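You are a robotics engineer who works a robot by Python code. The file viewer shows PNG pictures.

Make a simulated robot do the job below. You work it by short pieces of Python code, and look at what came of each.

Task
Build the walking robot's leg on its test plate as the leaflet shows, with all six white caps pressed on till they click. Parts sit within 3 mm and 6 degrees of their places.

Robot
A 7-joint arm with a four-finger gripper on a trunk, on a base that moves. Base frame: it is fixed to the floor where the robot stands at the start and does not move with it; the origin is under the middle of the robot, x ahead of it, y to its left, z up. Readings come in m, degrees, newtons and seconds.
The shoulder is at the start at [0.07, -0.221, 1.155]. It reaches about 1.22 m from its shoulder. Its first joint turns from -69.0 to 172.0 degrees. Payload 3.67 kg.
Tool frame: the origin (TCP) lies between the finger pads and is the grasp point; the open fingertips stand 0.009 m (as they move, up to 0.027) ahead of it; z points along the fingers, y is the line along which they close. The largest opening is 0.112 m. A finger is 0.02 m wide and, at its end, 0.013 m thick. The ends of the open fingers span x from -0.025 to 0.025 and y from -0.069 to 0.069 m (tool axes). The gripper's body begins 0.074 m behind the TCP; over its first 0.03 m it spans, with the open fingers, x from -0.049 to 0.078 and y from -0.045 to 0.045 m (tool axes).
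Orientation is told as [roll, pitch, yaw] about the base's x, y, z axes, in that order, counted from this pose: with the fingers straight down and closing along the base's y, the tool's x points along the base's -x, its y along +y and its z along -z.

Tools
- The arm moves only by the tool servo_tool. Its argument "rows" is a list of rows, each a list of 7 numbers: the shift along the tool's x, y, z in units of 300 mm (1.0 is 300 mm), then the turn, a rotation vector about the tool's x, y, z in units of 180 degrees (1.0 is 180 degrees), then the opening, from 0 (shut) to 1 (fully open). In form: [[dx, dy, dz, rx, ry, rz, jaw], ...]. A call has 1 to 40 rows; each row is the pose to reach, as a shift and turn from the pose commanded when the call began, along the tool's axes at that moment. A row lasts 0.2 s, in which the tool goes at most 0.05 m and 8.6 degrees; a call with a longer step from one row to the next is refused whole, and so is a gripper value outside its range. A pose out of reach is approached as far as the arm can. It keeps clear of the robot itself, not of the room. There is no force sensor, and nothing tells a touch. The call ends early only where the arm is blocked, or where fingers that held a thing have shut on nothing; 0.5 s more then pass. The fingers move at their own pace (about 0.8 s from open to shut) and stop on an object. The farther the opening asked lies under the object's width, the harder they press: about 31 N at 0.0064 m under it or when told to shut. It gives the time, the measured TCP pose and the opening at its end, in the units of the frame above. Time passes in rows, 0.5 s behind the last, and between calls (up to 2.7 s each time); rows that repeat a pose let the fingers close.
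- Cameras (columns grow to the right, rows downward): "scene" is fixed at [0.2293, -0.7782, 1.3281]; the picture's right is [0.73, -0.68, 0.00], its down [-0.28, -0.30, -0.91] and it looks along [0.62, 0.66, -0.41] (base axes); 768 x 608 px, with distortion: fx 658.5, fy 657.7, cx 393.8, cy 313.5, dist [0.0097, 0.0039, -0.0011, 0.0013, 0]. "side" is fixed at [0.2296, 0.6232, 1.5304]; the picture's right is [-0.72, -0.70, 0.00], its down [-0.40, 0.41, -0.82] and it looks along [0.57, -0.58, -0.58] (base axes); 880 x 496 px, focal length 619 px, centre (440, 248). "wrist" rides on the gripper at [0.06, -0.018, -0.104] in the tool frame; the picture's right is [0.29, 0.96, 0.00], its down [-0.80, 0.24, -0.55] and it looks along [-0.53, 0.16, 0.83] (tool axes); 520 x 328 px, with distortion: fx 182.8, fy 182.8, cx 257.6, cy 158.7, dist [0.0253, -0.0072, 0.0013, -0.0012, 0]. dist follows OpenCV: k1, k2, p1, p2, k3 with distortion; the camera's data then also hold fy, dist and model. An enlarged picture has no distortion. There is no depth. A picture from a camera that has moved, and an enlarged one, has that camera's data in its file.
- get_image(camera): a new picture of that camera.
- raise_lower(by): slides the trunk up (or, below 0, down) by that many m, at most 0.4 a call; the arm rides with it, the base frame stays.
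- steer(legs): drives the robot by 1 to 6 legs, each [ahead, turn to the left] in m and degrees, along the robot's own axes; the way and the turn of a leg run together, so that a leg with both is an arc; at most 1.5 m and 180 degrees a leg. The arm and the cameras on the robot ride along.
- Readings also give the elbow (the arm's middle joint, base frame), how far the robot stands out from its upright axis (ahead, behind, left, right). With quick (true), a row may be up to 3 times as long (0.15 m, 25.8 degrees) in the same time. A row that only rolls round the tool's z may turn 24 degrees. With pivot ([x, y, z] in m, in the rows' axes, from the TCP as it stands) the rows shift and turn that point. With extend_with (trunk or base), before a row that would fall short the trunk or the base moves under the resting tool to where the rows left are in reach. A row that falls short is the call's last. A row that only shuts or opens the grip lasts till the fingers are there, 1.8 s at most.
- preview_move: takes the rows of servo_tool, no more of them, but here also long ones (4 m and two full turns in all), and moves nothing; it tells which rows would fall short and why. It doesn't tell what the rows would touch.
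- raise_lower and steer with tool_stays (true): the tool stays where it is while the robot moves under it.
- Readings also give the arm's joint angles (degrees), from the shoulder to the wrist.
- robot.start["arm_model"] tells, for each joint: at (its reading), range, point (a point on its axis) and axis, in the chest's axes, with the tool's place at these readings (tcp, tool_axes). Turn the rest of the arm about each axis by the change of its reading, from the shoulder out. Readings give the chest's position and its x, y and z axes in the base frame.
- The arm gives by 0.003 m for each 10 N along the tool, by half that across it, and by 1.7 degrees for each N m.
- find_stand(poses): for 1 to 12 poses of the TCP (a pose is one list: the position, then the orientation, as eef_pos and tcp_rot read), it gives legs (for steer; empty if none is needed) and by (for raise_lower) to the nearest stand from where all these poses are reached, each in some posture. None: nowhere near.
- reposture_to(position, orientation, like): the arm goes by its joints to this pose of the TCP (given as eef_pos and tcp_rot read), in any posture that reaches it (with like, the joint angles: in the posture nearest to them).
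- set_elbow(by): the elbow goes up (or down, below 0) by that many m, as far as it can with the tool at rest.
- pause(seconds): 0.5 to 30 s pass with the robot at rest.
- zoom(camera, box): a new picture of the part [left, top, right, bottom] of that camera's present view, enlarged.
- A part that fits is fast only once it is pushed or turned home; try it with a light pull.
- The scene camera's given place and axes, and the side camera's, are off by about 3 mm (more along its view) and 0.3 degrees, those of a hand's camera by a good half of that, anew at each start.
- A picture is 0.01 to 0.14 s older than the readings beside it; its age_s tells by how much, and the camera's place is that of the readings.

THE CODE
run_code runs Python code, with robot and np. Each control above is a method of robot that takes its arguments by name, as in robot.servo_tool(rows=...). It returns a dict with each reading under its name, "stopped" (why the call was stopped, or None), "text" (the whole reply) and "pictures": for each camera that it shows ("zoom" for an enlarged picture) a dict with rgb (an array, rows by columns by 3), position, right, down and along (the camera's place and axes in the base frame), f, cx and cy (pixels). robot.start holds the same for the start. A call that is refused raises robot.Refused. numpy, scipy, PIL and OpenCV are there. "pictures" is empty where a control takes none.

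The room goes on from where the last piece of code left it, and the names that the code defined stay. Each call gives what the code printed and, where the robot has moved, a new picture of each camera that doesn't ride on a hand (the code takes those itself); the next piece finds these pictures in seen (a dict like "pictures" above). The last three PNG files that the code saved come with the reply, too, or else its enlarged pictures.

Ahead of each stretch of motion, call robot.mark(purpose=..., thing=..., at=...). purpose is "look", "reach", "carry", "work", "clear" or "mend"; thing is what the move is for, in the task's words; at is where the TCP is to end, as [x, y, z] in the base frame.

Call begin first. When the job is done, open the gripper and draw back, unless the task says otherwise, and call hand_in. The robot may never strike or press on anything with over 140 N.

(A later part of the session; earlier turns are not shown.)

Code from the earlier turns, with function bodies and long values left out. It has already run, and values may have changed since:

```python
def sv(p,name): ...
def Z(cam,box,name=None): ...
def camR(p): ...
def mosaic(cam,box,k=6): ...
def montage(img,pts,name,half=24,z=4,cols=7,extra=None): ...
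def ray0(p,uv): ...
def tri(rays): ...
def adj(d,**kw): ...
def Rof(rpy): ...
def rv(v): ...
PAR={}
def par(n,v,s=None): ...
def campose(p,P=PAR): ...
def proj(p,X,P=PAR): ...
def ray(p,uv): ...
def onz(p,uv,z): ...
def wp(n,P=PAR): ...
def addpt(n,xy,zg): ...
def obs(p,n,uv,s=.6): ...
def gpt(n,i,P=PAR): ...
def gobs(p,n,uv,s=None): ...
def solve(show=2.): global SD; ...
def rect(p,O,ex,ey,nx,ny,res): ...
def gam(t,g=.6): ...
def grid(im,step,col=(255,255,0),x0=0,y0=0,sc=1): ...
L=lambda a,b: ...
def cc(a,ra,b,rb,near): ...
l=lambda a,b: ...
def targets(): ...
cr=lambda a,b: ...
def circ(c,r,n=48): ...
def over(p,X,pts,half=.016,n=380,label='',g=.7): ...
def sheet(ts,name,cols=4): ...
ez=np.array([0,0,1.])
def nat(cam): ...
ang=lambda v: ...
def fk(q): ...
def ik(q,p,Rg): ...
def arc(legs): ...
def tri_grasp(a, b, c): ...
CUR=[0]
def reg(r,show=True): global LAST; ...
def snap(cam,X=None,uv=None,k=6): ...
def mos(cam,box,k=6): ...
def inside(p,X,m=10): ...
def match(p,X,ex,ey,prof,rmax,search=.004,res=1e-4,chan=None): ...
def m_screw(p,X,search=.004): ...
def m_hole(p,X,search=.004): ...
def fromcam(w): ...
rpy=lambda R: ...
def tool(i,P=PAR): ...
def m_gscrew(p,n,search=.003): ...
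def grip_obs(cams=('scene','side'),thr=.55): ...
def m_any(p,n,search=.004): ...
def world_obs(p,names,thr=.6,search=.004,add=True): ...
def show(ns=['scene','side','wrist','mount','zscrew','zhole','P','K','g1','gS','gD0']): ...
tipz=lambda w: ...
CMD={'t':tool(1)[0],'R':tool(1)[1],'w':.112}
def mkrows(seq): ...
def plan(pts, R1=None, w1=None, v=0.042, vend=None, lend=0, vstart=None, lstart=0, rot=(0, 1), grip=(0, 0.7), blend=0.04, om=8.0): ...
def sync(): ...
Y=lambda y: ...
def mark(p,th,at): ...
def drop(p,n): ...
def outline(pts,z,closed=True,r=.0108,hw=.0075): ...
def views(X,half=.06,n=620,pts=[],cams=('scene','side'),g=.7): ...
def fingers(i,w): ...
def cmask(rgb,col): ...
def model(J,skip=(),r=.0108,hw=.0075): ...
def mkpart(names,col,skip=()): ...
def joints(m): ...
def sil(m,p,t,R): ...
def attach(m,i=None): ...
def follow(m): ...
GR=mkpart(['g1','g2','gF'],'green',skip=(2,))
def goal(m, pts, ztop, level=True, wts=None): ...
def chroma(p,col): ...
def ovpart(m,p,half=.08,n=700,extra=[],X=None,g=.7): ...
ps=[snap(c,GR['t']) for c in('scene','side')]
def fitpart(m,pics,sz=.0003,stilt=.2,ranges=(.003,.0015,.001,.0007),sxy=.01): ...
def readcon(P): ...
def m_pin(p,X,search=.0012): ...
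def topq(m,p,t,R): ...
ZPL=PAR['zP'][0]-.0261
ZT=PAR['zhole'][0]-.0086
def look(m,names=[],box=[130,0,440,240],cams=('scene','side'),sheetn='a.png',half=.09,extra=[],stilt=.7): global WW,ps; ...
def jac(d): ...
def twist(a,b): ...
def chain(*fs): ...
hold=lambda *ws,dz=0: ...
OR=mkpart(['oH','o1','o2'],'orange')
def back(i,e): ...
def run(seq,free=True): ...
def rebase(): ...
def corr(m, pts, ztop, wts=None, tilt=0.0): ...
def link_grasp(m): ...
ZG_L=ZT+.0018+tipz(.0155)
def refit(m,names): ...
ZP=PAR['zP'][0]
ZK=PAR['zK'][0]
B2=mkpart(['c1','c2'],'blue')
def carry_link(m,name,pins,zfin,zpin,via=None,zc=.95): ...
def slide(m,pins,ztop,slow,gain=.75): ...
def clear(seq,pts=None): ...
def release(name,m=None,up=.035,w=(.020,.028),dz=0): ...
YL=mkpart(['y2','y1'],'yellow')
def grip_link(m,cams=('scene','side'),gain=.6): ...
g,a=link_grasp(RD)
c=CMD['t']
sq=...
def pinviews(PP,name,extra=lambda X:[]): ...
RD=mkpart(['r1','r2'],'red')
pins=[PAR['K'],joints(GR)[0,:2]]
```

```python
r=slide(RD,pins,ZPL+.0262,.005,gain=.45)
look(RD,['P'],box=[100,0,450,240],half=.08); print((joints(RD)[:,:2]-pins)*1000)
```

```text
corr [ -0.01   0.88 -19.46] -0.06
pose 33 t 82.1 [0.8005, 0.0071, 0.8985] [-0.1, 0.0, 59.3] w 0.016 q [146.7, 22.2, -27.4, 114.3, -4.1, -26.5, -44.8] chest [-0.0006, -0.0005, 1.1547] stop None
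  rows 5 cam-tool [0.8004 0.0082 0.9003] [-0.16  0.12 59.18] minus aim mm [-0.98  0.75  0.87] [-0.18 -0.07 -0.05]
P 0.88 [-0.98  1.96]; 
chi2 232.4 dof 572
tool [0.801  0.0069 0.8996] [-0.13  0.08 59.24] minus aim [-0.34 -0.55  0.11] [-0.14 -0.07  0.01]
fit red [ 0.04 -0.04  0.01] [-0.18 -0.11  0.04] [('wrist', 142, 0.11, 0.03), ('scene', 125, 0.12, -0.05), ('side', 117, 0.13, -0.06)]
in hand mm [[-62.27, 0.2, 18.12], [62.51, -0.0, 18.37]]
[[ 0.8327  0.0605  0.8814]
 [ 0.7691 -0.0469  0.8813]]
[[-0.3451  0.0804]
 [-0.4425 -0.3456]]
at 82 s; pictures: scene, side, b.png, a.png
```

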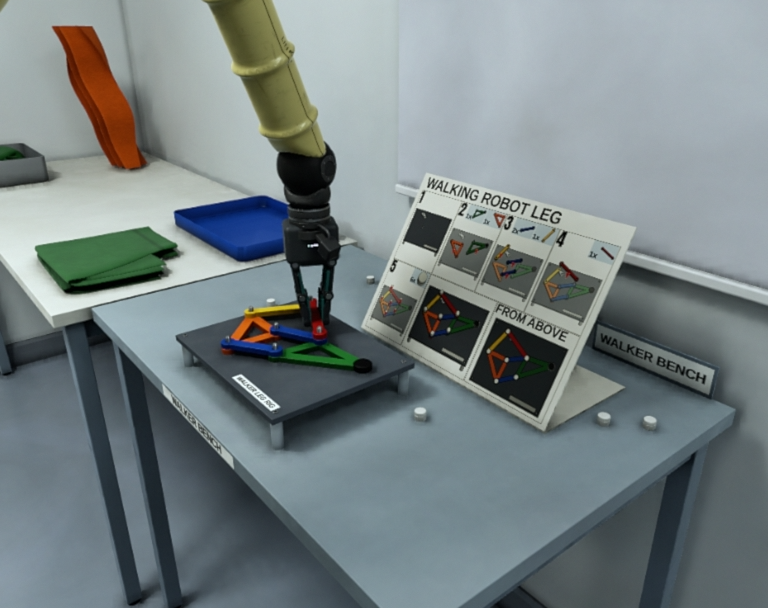

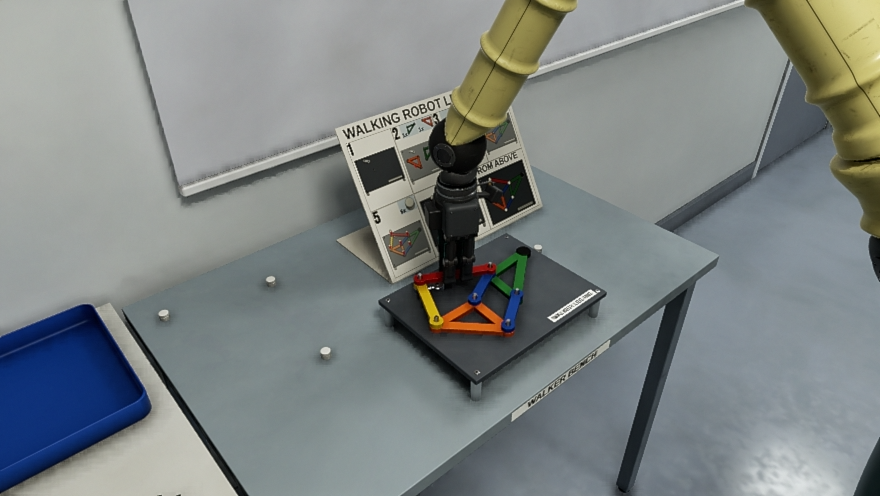

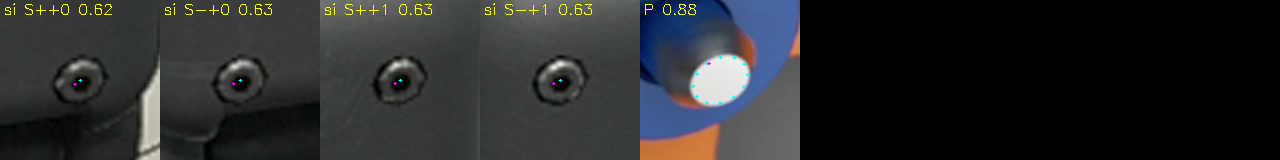

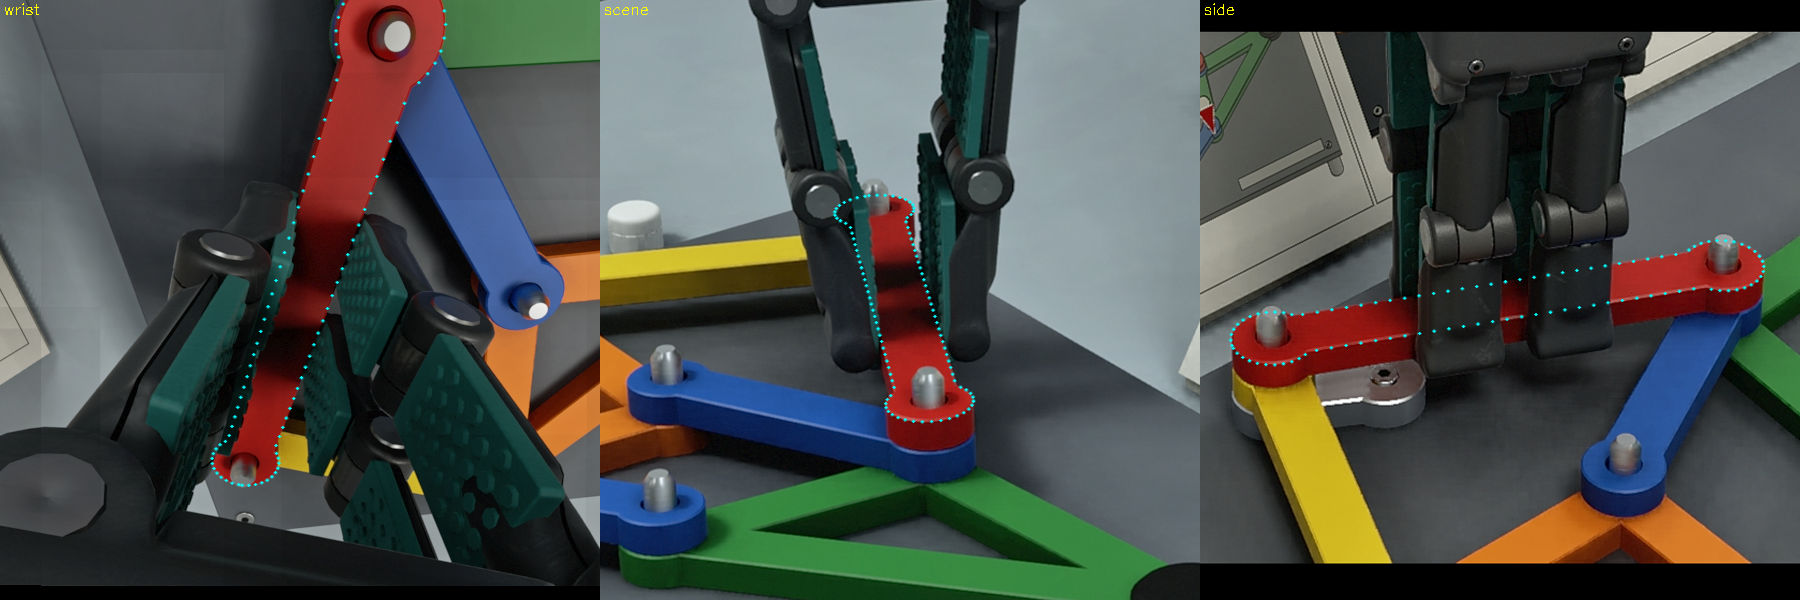

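```python
release('red link',RD,up=.025)
ZG_C=ZT+.0025+tipz(.013); g=PAR['cD']; c=CMD['t']
sq=plan([[c[0],c[1]-.01,.945],[g[0],g[1]-.003,.935],[*g,ZG_C+.003]],Y(58),.029,vend=.004,lend=.004,rot=(.05,.6),grip=(.1,.2),blend=.035)
cl=clear(sq); print(cl); assert cl[0]>.012
mark('reach','white cap',[*g,ZG_C]); r=run(sq)
def capring(X,R=np.eye(3)): return [(circ([0,0,-.0012],.0085,36)@R.T+X),(circ([0,0,-.013],.0085,36)@R.T+X)]
def capviews(X,extra=[],name='a.png',half=.028,R=np.eye(3)):
    global ps
    ps=[snap(c,X) for c in('wrist','scene','side')]
    sheet([over(p,X-.006*ez,capring(X,R)+extra,half=half,n=600,label=p['cam']) for p in ps],name,3)
look(None,['cD','sFR','sNR'],box=[150,40,450,240]); capviews(wp('cD'))
refit(OR,'PAB'); refit(GR,'CDF'); refit(RD,'KC'); print(wp('cD'))
```

```text
pose 34 t 84.0 [0.8005, 0.0063, 0.9234] [0.0, 0.1, 59.3] w 0.0327 q [149.1, 21.2, -28.1, 114.4, -4.2, -28.9, -44.7] chest [-0.0005, -0.0007, 1.1547] stop None
  rows 5 cam-tool [0.7998 0.0083 0.9234] [ 0.06  0.09 59.17] minus aim mm [-1.58  0.81 -1.08] [-0.05  0.1  -0.06]
rebase [-0.13  0.02 -0.12] [-0.01 -0.    0.  ]
(0.0615, 'fing', 10)
pose 35 t 86.7 [0.8, -0.2342, 0.8311] [0.1, 0.1, 57.8] w 0.029 q [154.3, 40.1, -46.9, 112.7, -12.9, -21.6, -58.8] chest [0.0004, -0.0001, 1.1542] stop None
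  rows 12 cam-tool [ 0.8008 -0.2351  0.831 ] [-0.01  0.14 57.77] minus aim mm [ 1.46 -1.26 -0.94] [-0.12  0.06 -0.23]
cD 0.85 [-0.34 -0.99]; 
chi2 237.6 dof 588
tool [ 0.801  -0.2346  0.8317] [ 0.05  0.12 57.78] minus aim [ 1.65 -0.84 -0.21] [-0.08  0.11 -0.22]
fit orange [-0.12 -0.01 -0.04] [ 0.1  -0.02 -0.01] [('scene', 173, 0.1, -0.1), ('side', 194, 0.14, -0.13)]
PAB [[-0.6, 0.31], [-0.25, 0.3], [-0.59, 0.77]] [0.8636 0.8634 0.8629]
fit green [-0.67  0.01  0.1 ] [-0.11 -0.07  0.11] [('scene', 213, 0.1, -0.09), ('side', 198, 0.15, -0.15)]
CDF [[-0.58, 0.43], [-0.49, 0.74], [-0.98, 0.46]] [0.8637 0.8632 0.8633]
fit red [-0.25  0.08 -0.12] [-0.22 -0.3  -0.13] [('scene', 172, 0.2, -0.17), ('side', 147, 0.1, -0.06)]
KC [[-0.42, 0.03], [-0.67, 0.17]] [0.8812 0.8812]
[ 0.7993 -0.2339  0.8136]
at 87 s; pictures: scene, side, b.png, a.png
```

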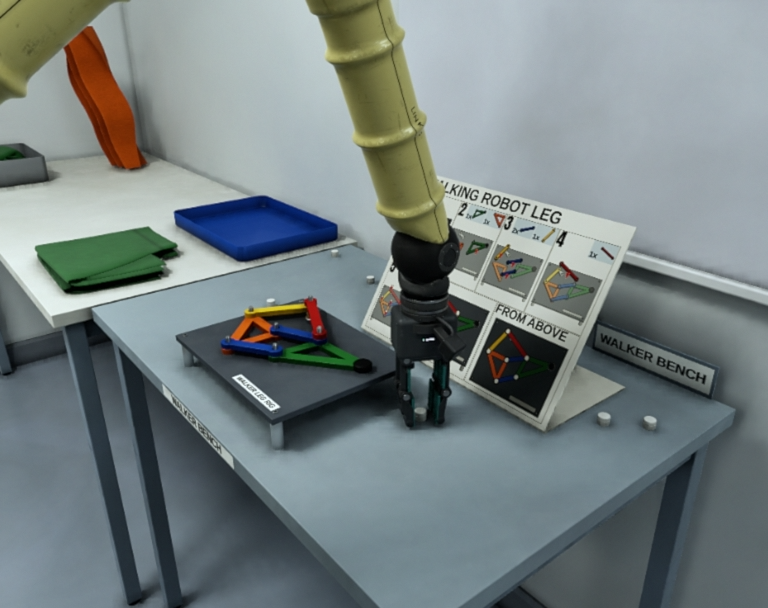

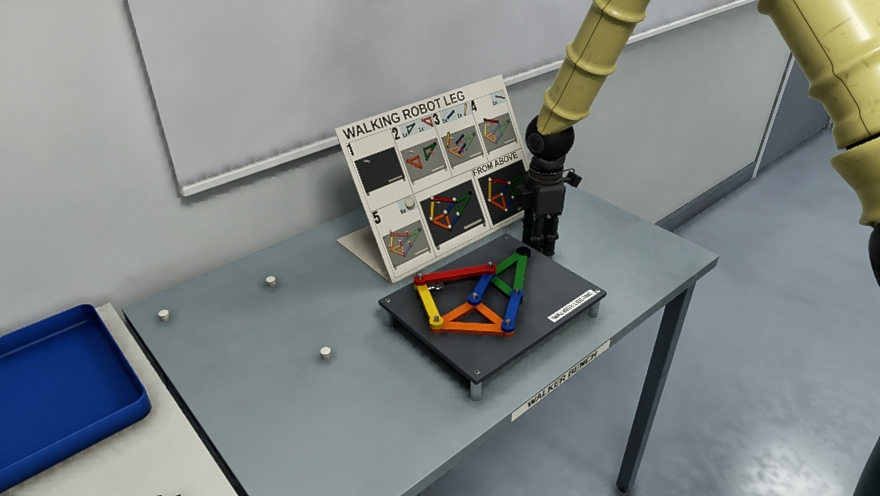

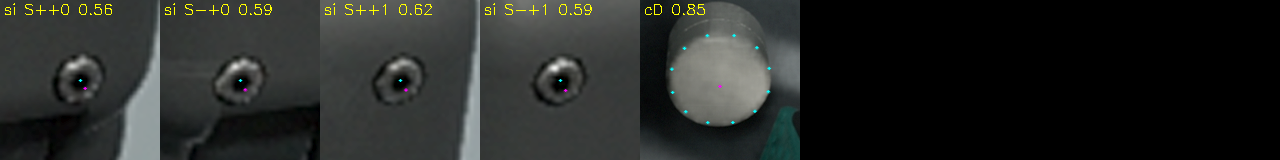

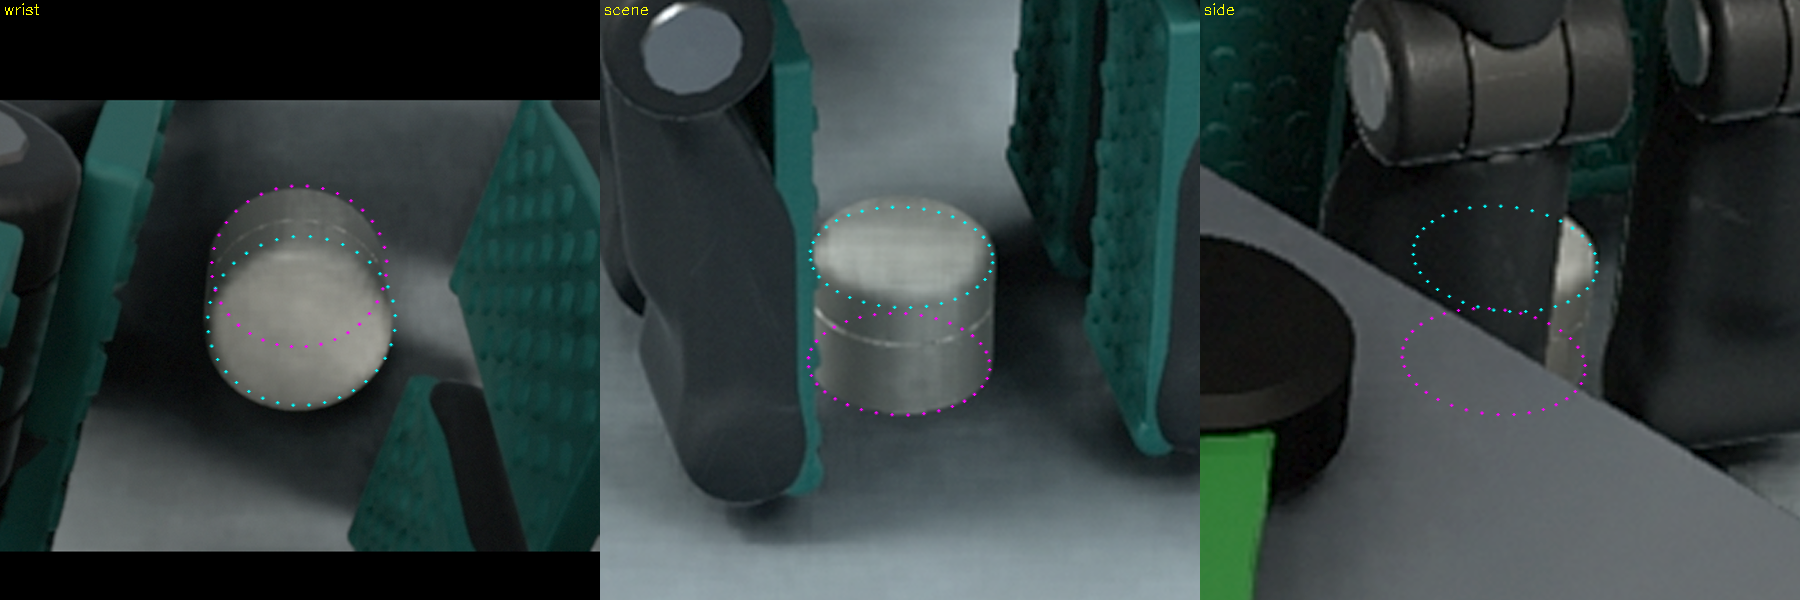

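```python
def capring(X,R=np.eye(3)): return [(circ([0,0,-.0006],.0084,36)@R.T+X),(circ([0,0,-.0131],.0086,36)@R.T+X)]
def grip_cap(n,gain=.6):
    d=np.r_[PAR[n],ZG_C]-tool(CUR[0])[0]; assert np.linalg.norm(d)<.009; d[:2]*=gain
    return run(chain(lambda:plan([CMD['t']+d],w1=.020,v=.003),hold(.013,.006,.006)),False)
r=grip_cap('cD'); grip_obs(thr=.5); solve(3)
t,R=tool(CUR[0]); hz=t[2]-PAR['zcap'][0]; print(t,hz); capviews(t+R@[0,0,hz])
```

```text
pose 36 t 87.9 [0.7983, -0.2336, 0.8295] [0.1, 0.1, 57.8] w 0.0137 q [154.3, 40.1, -46.9, 113.0, -12.9, -21.3, -58.7] chest [0.0004, -0.0002, 1.1542] stop None
  rows 5 cam-tool [ 0.7976 -0.2332  0.8295] [ 0.22  0.07 57.84] minus aim mm [-0.75  0.14  0.29] [ 0.06  0.22 -0.16]
chi2 239.6 dof 602
[ 0.7982 -0.2332  0.8295] 0.015892010327186457
at 88 s; pictures: scene, side, a.png
```

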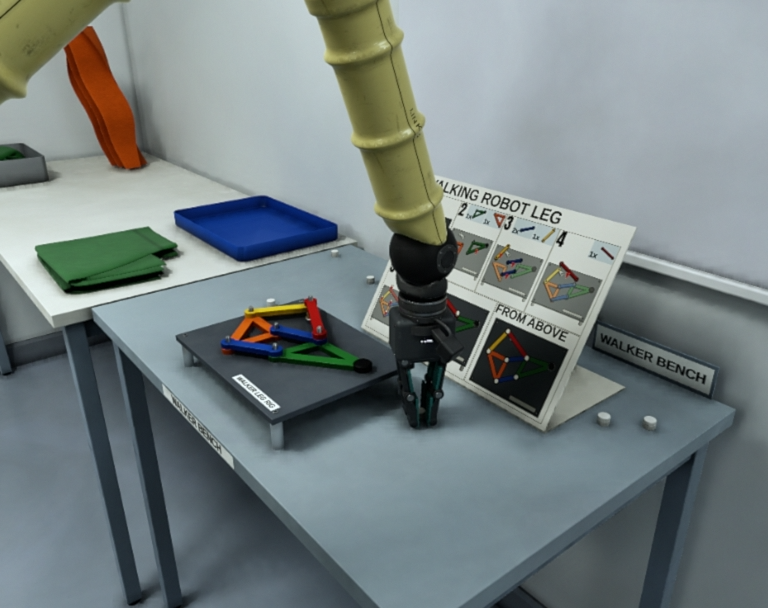

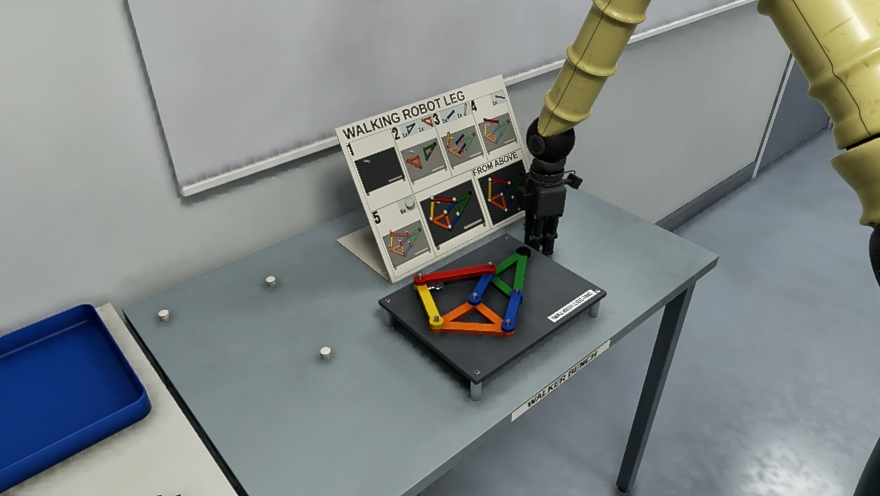

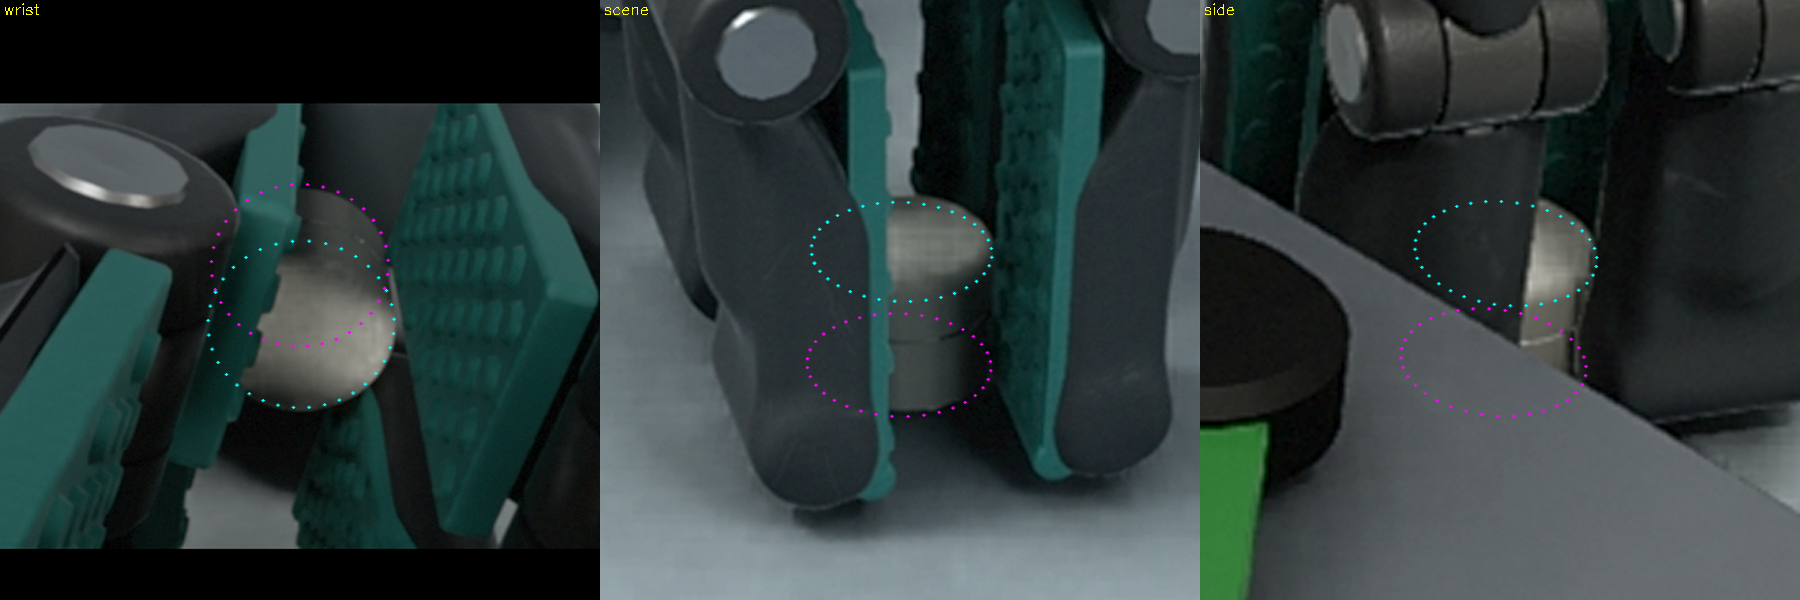

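```python
CH=.0131
def PINS():
    o,g=joints(OR),joints(GR)
    return {'P':wp('P'),'K':wp('K'),'A':np.r_[o[1,:2],ZP],'B':np.r_[o[2,:2],ZP],'C':np.r_[g[0,:2],ZK],'D':np.r_[g[1,:2],ZP]}
rebase(); HC=np.array([0,0,.0155]); pin=PINS()['D']; Rg=Y(58)
def cap_tcp(pin,gap,R): return pin+(gap+CH)*ez-R@HC
c=CMD['t']; th=cap_tcp(pin,.0025,Rg); mark('carry','white cap',cap_tcp(pin,-.008,Rg))
r=run(plan([[c[0],c[1],.94],[th[0],th[1],.945],th],Rg,vstart=.012,lstart=.01,vend=.002,lend=.004,rot=(.12,.85),blend=.04))
def caplook(pin,names=['P','kS','sFL','sFR','sNL','sNR'],parts=()):
    look(None,names,box=[100,0,450,240])
    for m in parts: fitpart(dict(m),[WW],sz=.00005,stilt=.02)
    t,R=tool(CUR[0]); X=t+R@HC; print('cap bottom - pin top mm',((X-CH*ez-pin)*1000).round(2))
    capviews(X,[circ(pin,.0025,12),circ(pin-.003*ez,.004,16)])
caplook(pin,parts=(GR,OR,B2))
```

```text
rebase [ 0.06 -0.07 -0.03] [-0.  0. -0.]
pose 37 t 91.8 [0.6964, -0.0325, 0.912] [0.1, 0.1, 57.8] w 0.0137 q [154.2, 19.5, -31.9, 129.3, -4.6, -19.0, -44.8] chest [0.0003, 0.0001, 1.1542] stop None
  rows 14 cam-tool [ 0.6963 -0.0318  0.9121] [ 0.11  0.01 57.8 ] minus aim mm [-0.5   0.51  0.37] [ 0.05  0.1  -0.2 ]
P 0.44 [ 1.1 -3. ]; kS 0.21 [-1.17  1.83]; sFL 0.22 [-3.  -2.8]; sNL 0.28 [-1.03 -1.02]; 
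chi2 242.1 dof 616
tool [ 0.6958 -0.0323  0.912 ] [ 0.1   0.04 57.81] minus aim [-0.95 -0.08  0.32] [ 0.02  0.11 -0.19]
fit green [ 0.19 -0.19  0.  ] [ 0.   -0.   -0.05] [('wrist', 180, 0.06, -0.05)]
fit orange [-0.05  0.58  0.01] [ 0.   -0.    0.14] [('wrist', 86, 0.12, -0.1)]
fit blue [ 0.77 -1.96 -0.  ] [ 0.   -0.   -2.38] [('wrist', 14, 0.03, 0.0)]
cap bottom - pin top mm [-0.98 -0.08  2.82]
at 92 s; pictures: scene, side, b.png, a.png
```

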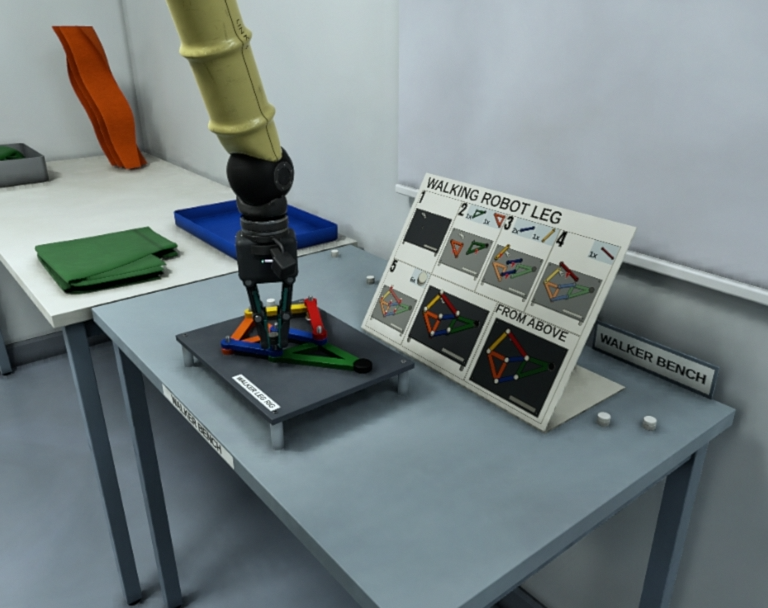

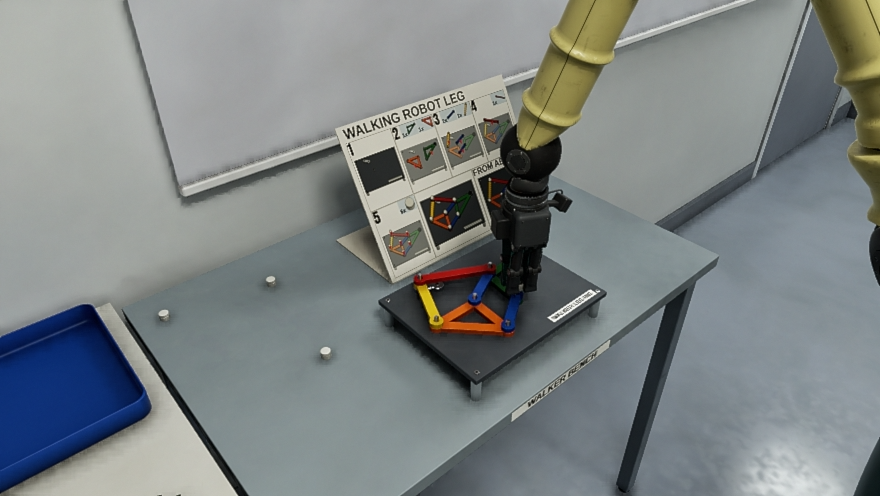

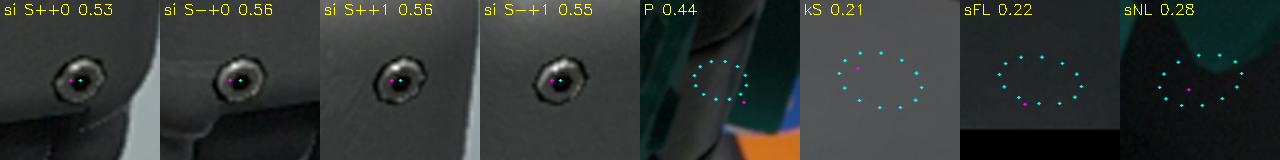

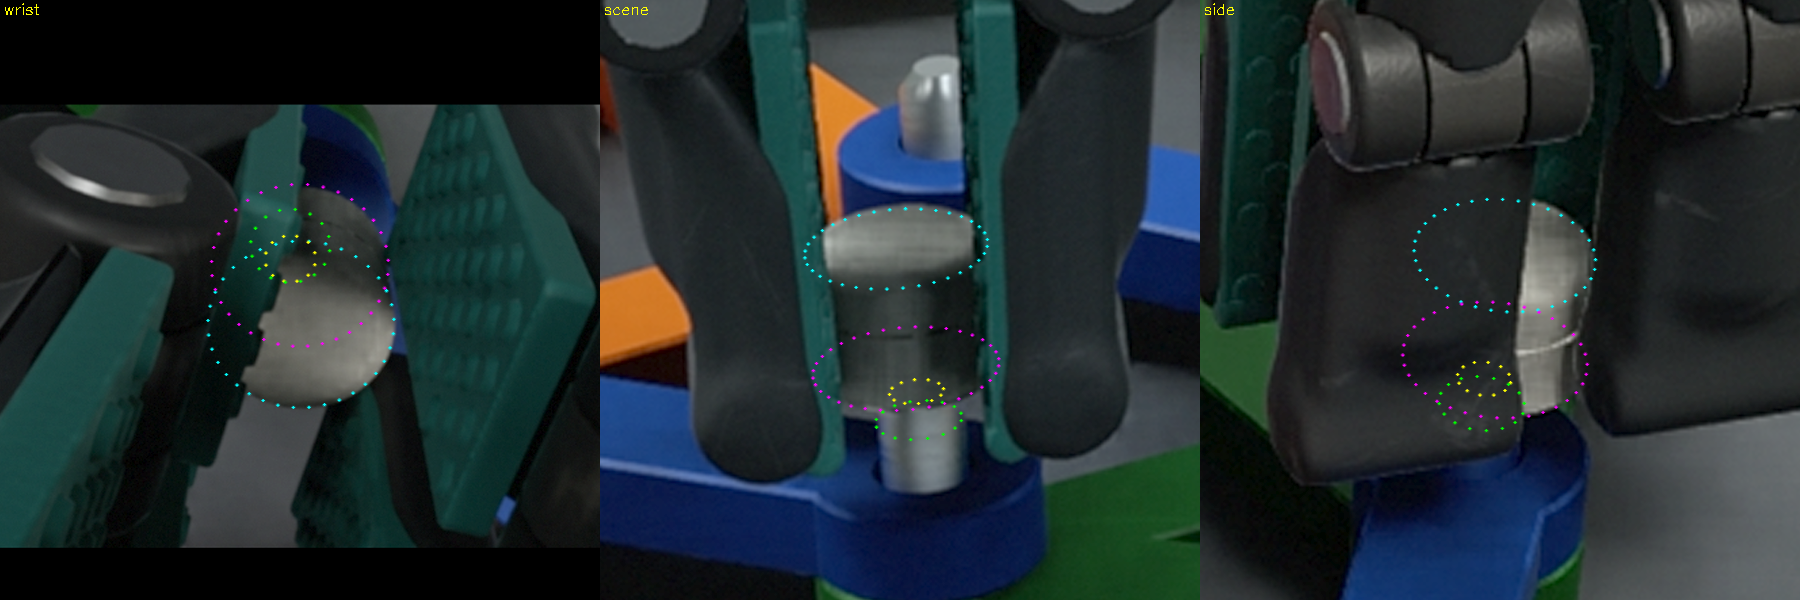

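```python
c=CMD['t']; xy=c[:2]+[.0008,.0001]
r=run(chain(lambda:[(np.r_[xy,c[2]-.001],CMD['R'],CMD['w'])],lambda:plan([np.r_[xy,c[2]-.0115]],v=.0035)),False)
caplook(pin,names=[],parts=(GR,))
```

```text
pose 38 t 93.0 [0.697, -0.0317, 0.9019] [0.1, 0.1, 57.8] w 0.0137 q [153.1, 20.2, -31.6, 129.1, -4.7, -17.9, -44.7] chest [0.0, -0.0015, 1.1539] stop None
  rows 5 cam-tool [ 0.6975 -0.032   0.9022] [ 0.09  0.13 57.85] minus aim mm [-0.06  0.21  1.94] [-0.07  0.14 -0.15]

chi2 243.2 dof 630
tool [ 0.6976 -0.0318  0.9023] [ 0.1   0.12 57.83] minus aim [0.04 0.36 2.06] [-0.05  0.15 -0.17]
fit green [ 0.1  -0.38 -0.  ] [-0.    0.   -0.35] [('wrist', 173, 0.07, -0.04)]
cap bottom - pin top mm [ 0.8   0.44 -6.94]
at 93 s; pictures: scene, side, b.png, a.png
```

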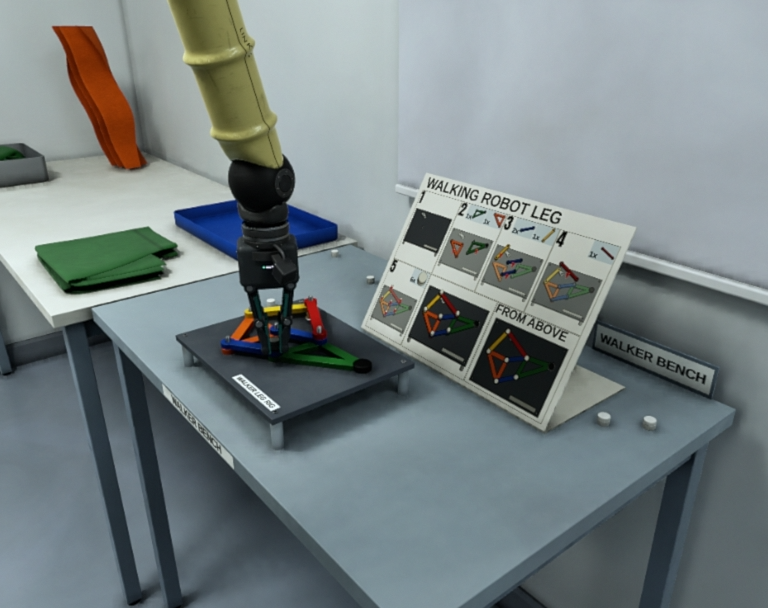

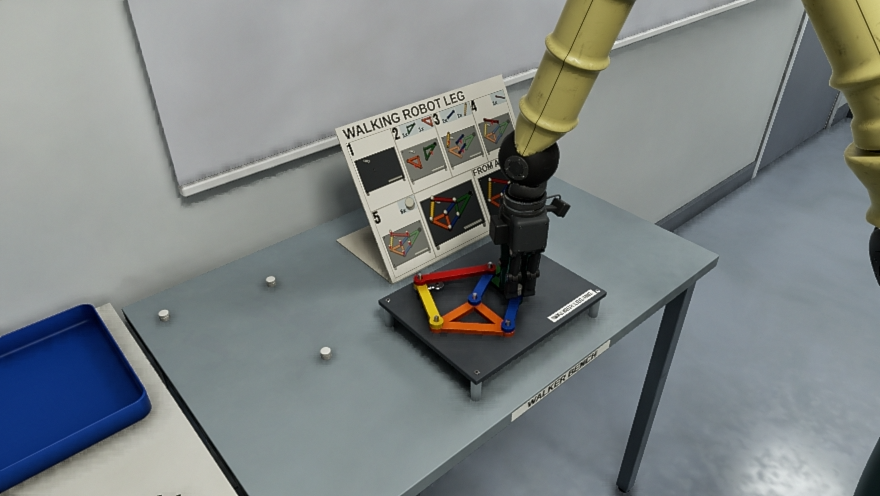

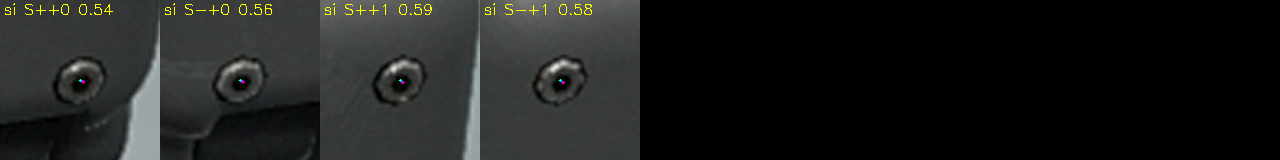

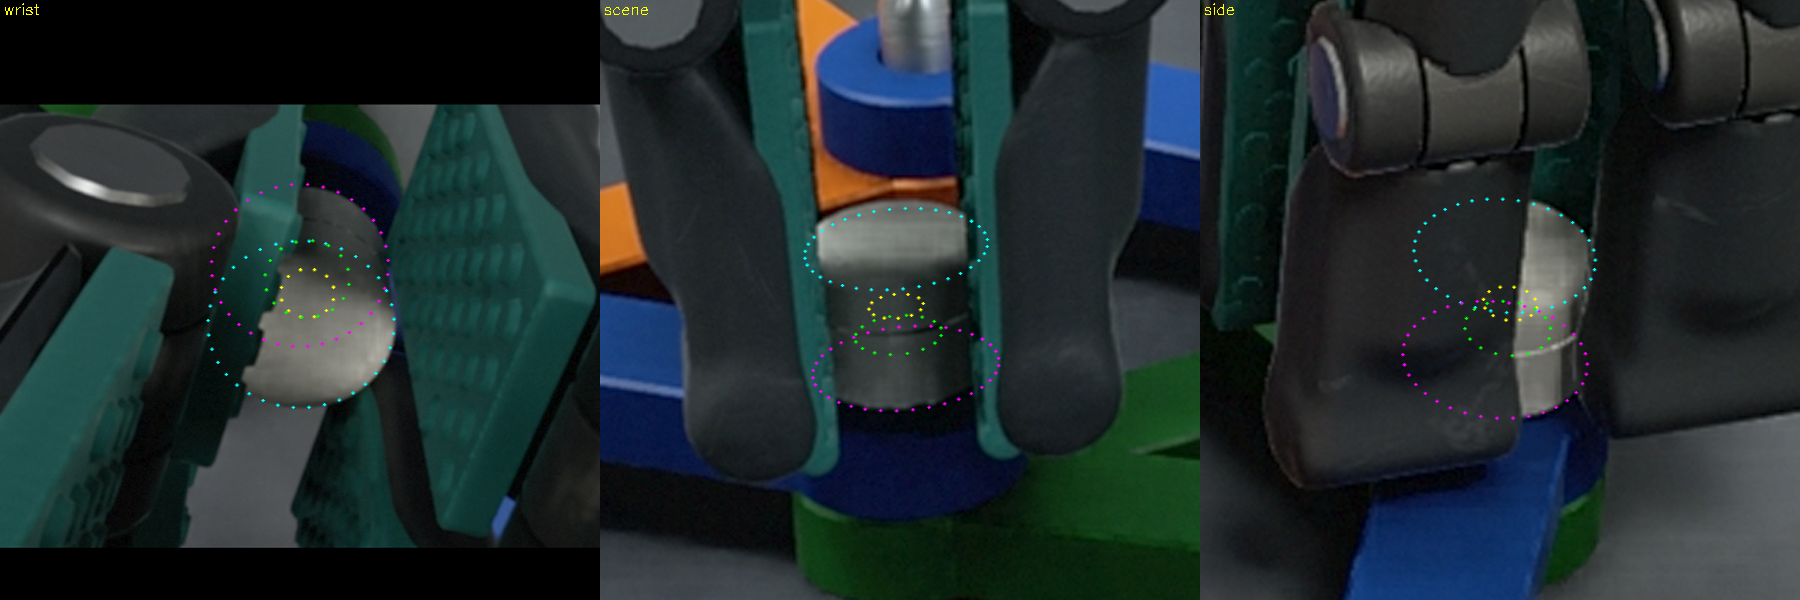

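```python
c=CMD['t'].copy(); mark('work','white cap',cap_tcp(pin,-.008,Rg))
r=run(plan([c-.007*ez],v=.0035),False)
caplook(pin,names=[],parts=(GR,))
```

```text
pose 39 t 93.8 [0.6971, -0.0317, 0.9015] [0.0, 0.0, 57.8] w 0.0137 q [152.8, 20.3, -31.5, 129.0, -4.8, -17.8, -44.8] chest [-0.0008, -0.0007, 1.1548] stop None
  rows 3 cam-tool [ 0.6964 -0.0333  0.9009] [-0.01  0.1  57.81] minus aim mm [-1.23 -1.15  7.64] [-0.09  0.04 -0.19]

chi2 249.8 dof 644
tool [ 0.6973 -0.0321  0.901 ] [ 0.    0.07 57.79] minus aim [-0.32  0.09  7.73] [-0.06  0.04 -0.21]
fit green [-0.06 -0.44 -0.01] [-0.    0.   -0.45] [('wrist', 169, 0.09, -0.01)]
cap bottom - pin top mm [ 0.47  0.17 -8.27]
at 94 s; pictures: scene, side, b.png, a.png
```

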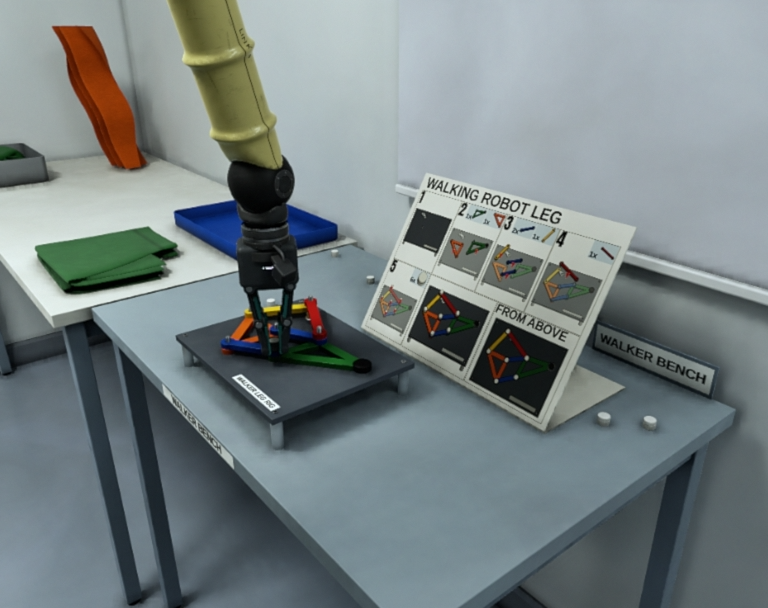

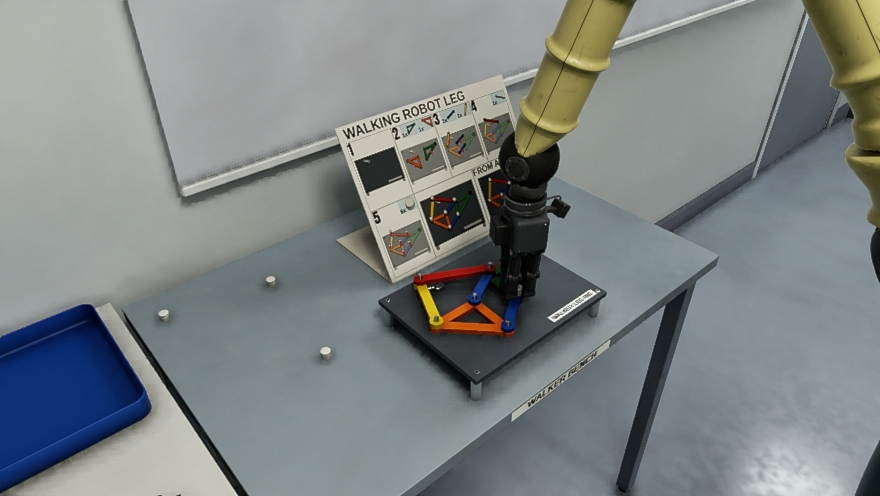

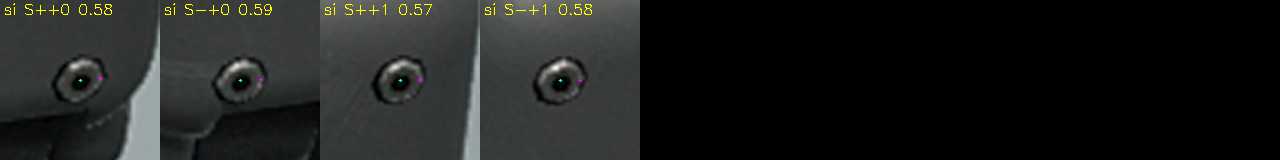

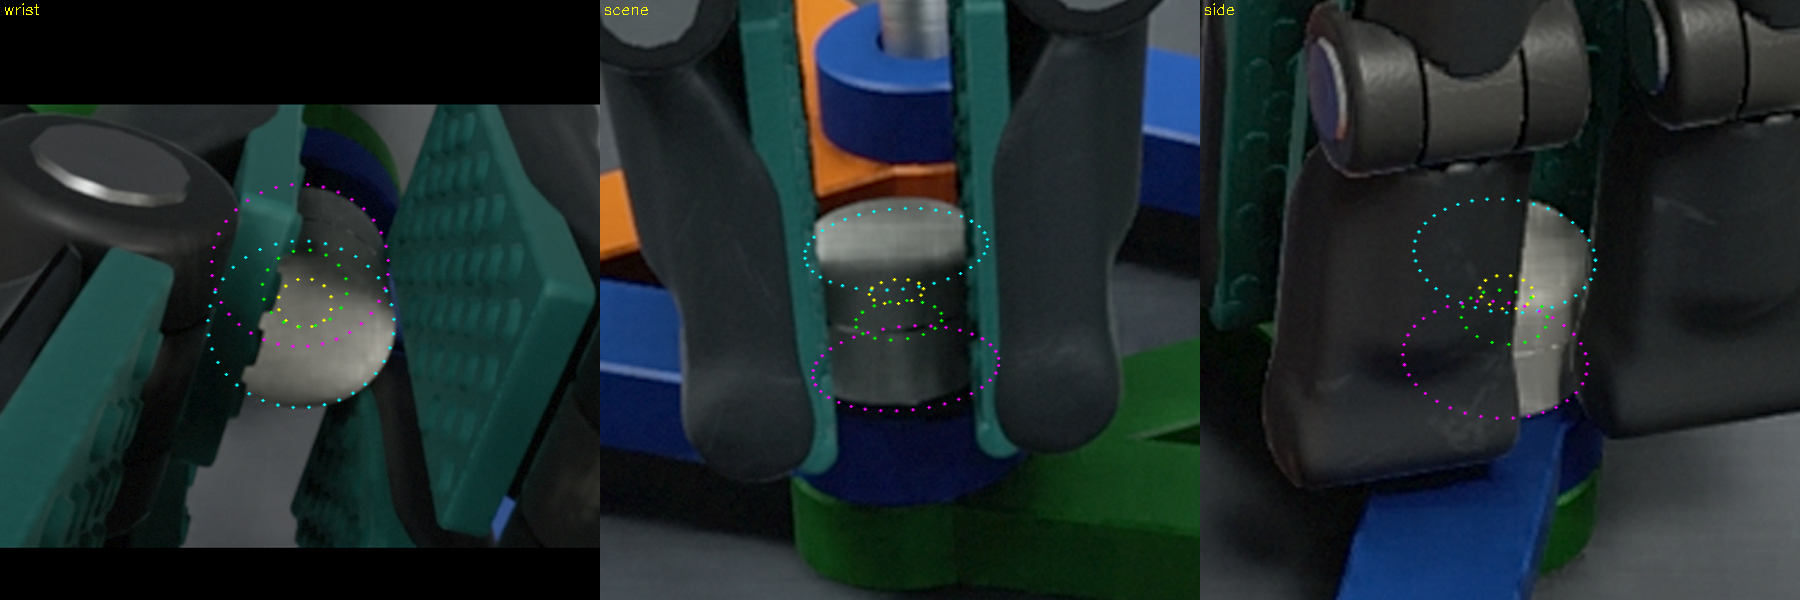

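```python
def pair(X,before,name='c.png',half=.03):
    after=[snap(p['cam'],X) for p in before]
    sheet([over(p,X,[circ(X+[0,0,-.0084],.011,24),circ(X+[0,0,-.0174],.011,24)],half=half,n=450,label=l+' '+p['cam']) for b,a in zip(before,after) for l,p in(('pressed',b),('pulled',a))],name,4)
bef=[snap(c,pin) for c in('scene','side')]; refit(GR,'CDF'); refit(B2,'DB')
z0=tool(CUR[0])[0][2]; c=CMD['t']; r=run(plan([[c[0],c[1],z0+.002]],v=.004),False)
grip_obs(thr=.5); solve(3); print('lift',(tool(CUR[0])[0][2]-z0)*1000)
pair(pin,bef)
for m in(GR,B2):
    mm=fitpart(dict(m),[snap(c,m['t']) for c in('scene','side')],sz=.003,stilt=2); print(joints(mm)[:,2])
```

```text
fit green [ 0.24  0.06 -0.26] [0.3  0.18 0.04] [('scene', 183, 0.09, -0.05), ('side', 27, 0.05, 0.02)]
CDF [[-0.34, 0.53], [-0.26, 0.79], [-0.66, 0.57]] [0.8635 0.8633 0.8626]
fit blue [-0.57 -0.14  0.14] [-0.16 -0.28 -0.6 ] [('scene', 75, 0.09, -0.01), ('side', 94, 0.13, -0.08)]
DB [[-0.68, 0.96], [-0.58, 0.97]] [0.8725 0.8721]
pose 40 t 94.9 [0.6967, -0.0337, 0.9035] [0.2, 0.1, 57.8] w 0.0137 q [153.4, 20.3, -31.8, 129.1, -4.9, -18.2, -44.8] chest [0.0019, -0.0002, 1.1555] stop None
  rows 3 cam-tool [ 0.6974 -0.0319  0.9026] [ 0.23  0.09 57.81] minus aim mm [-0.16  0.23 -0.4 ] [ 0.05  0.24 -0.19]
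chi2 255.1 dof 658
lift 1.7060957365009344
fit green [ 0.25 -0.22  0.93] [0.28 0.46 0.25] [('scene', 173, 0.08, -0.04), ('side', 29, 0.09, 0.03)]
[0.8644 0.8648 0.863 ]
fit blue [ 0.03 -0.14  1.32] [-0.82 -0.24  0.23] [('scene', 70, 0.09, -0.01), ('side', 98, 0.23, -0.1)]
[0.8744 0.8729]
at 95 s; pictures: scene, side, c.png
```

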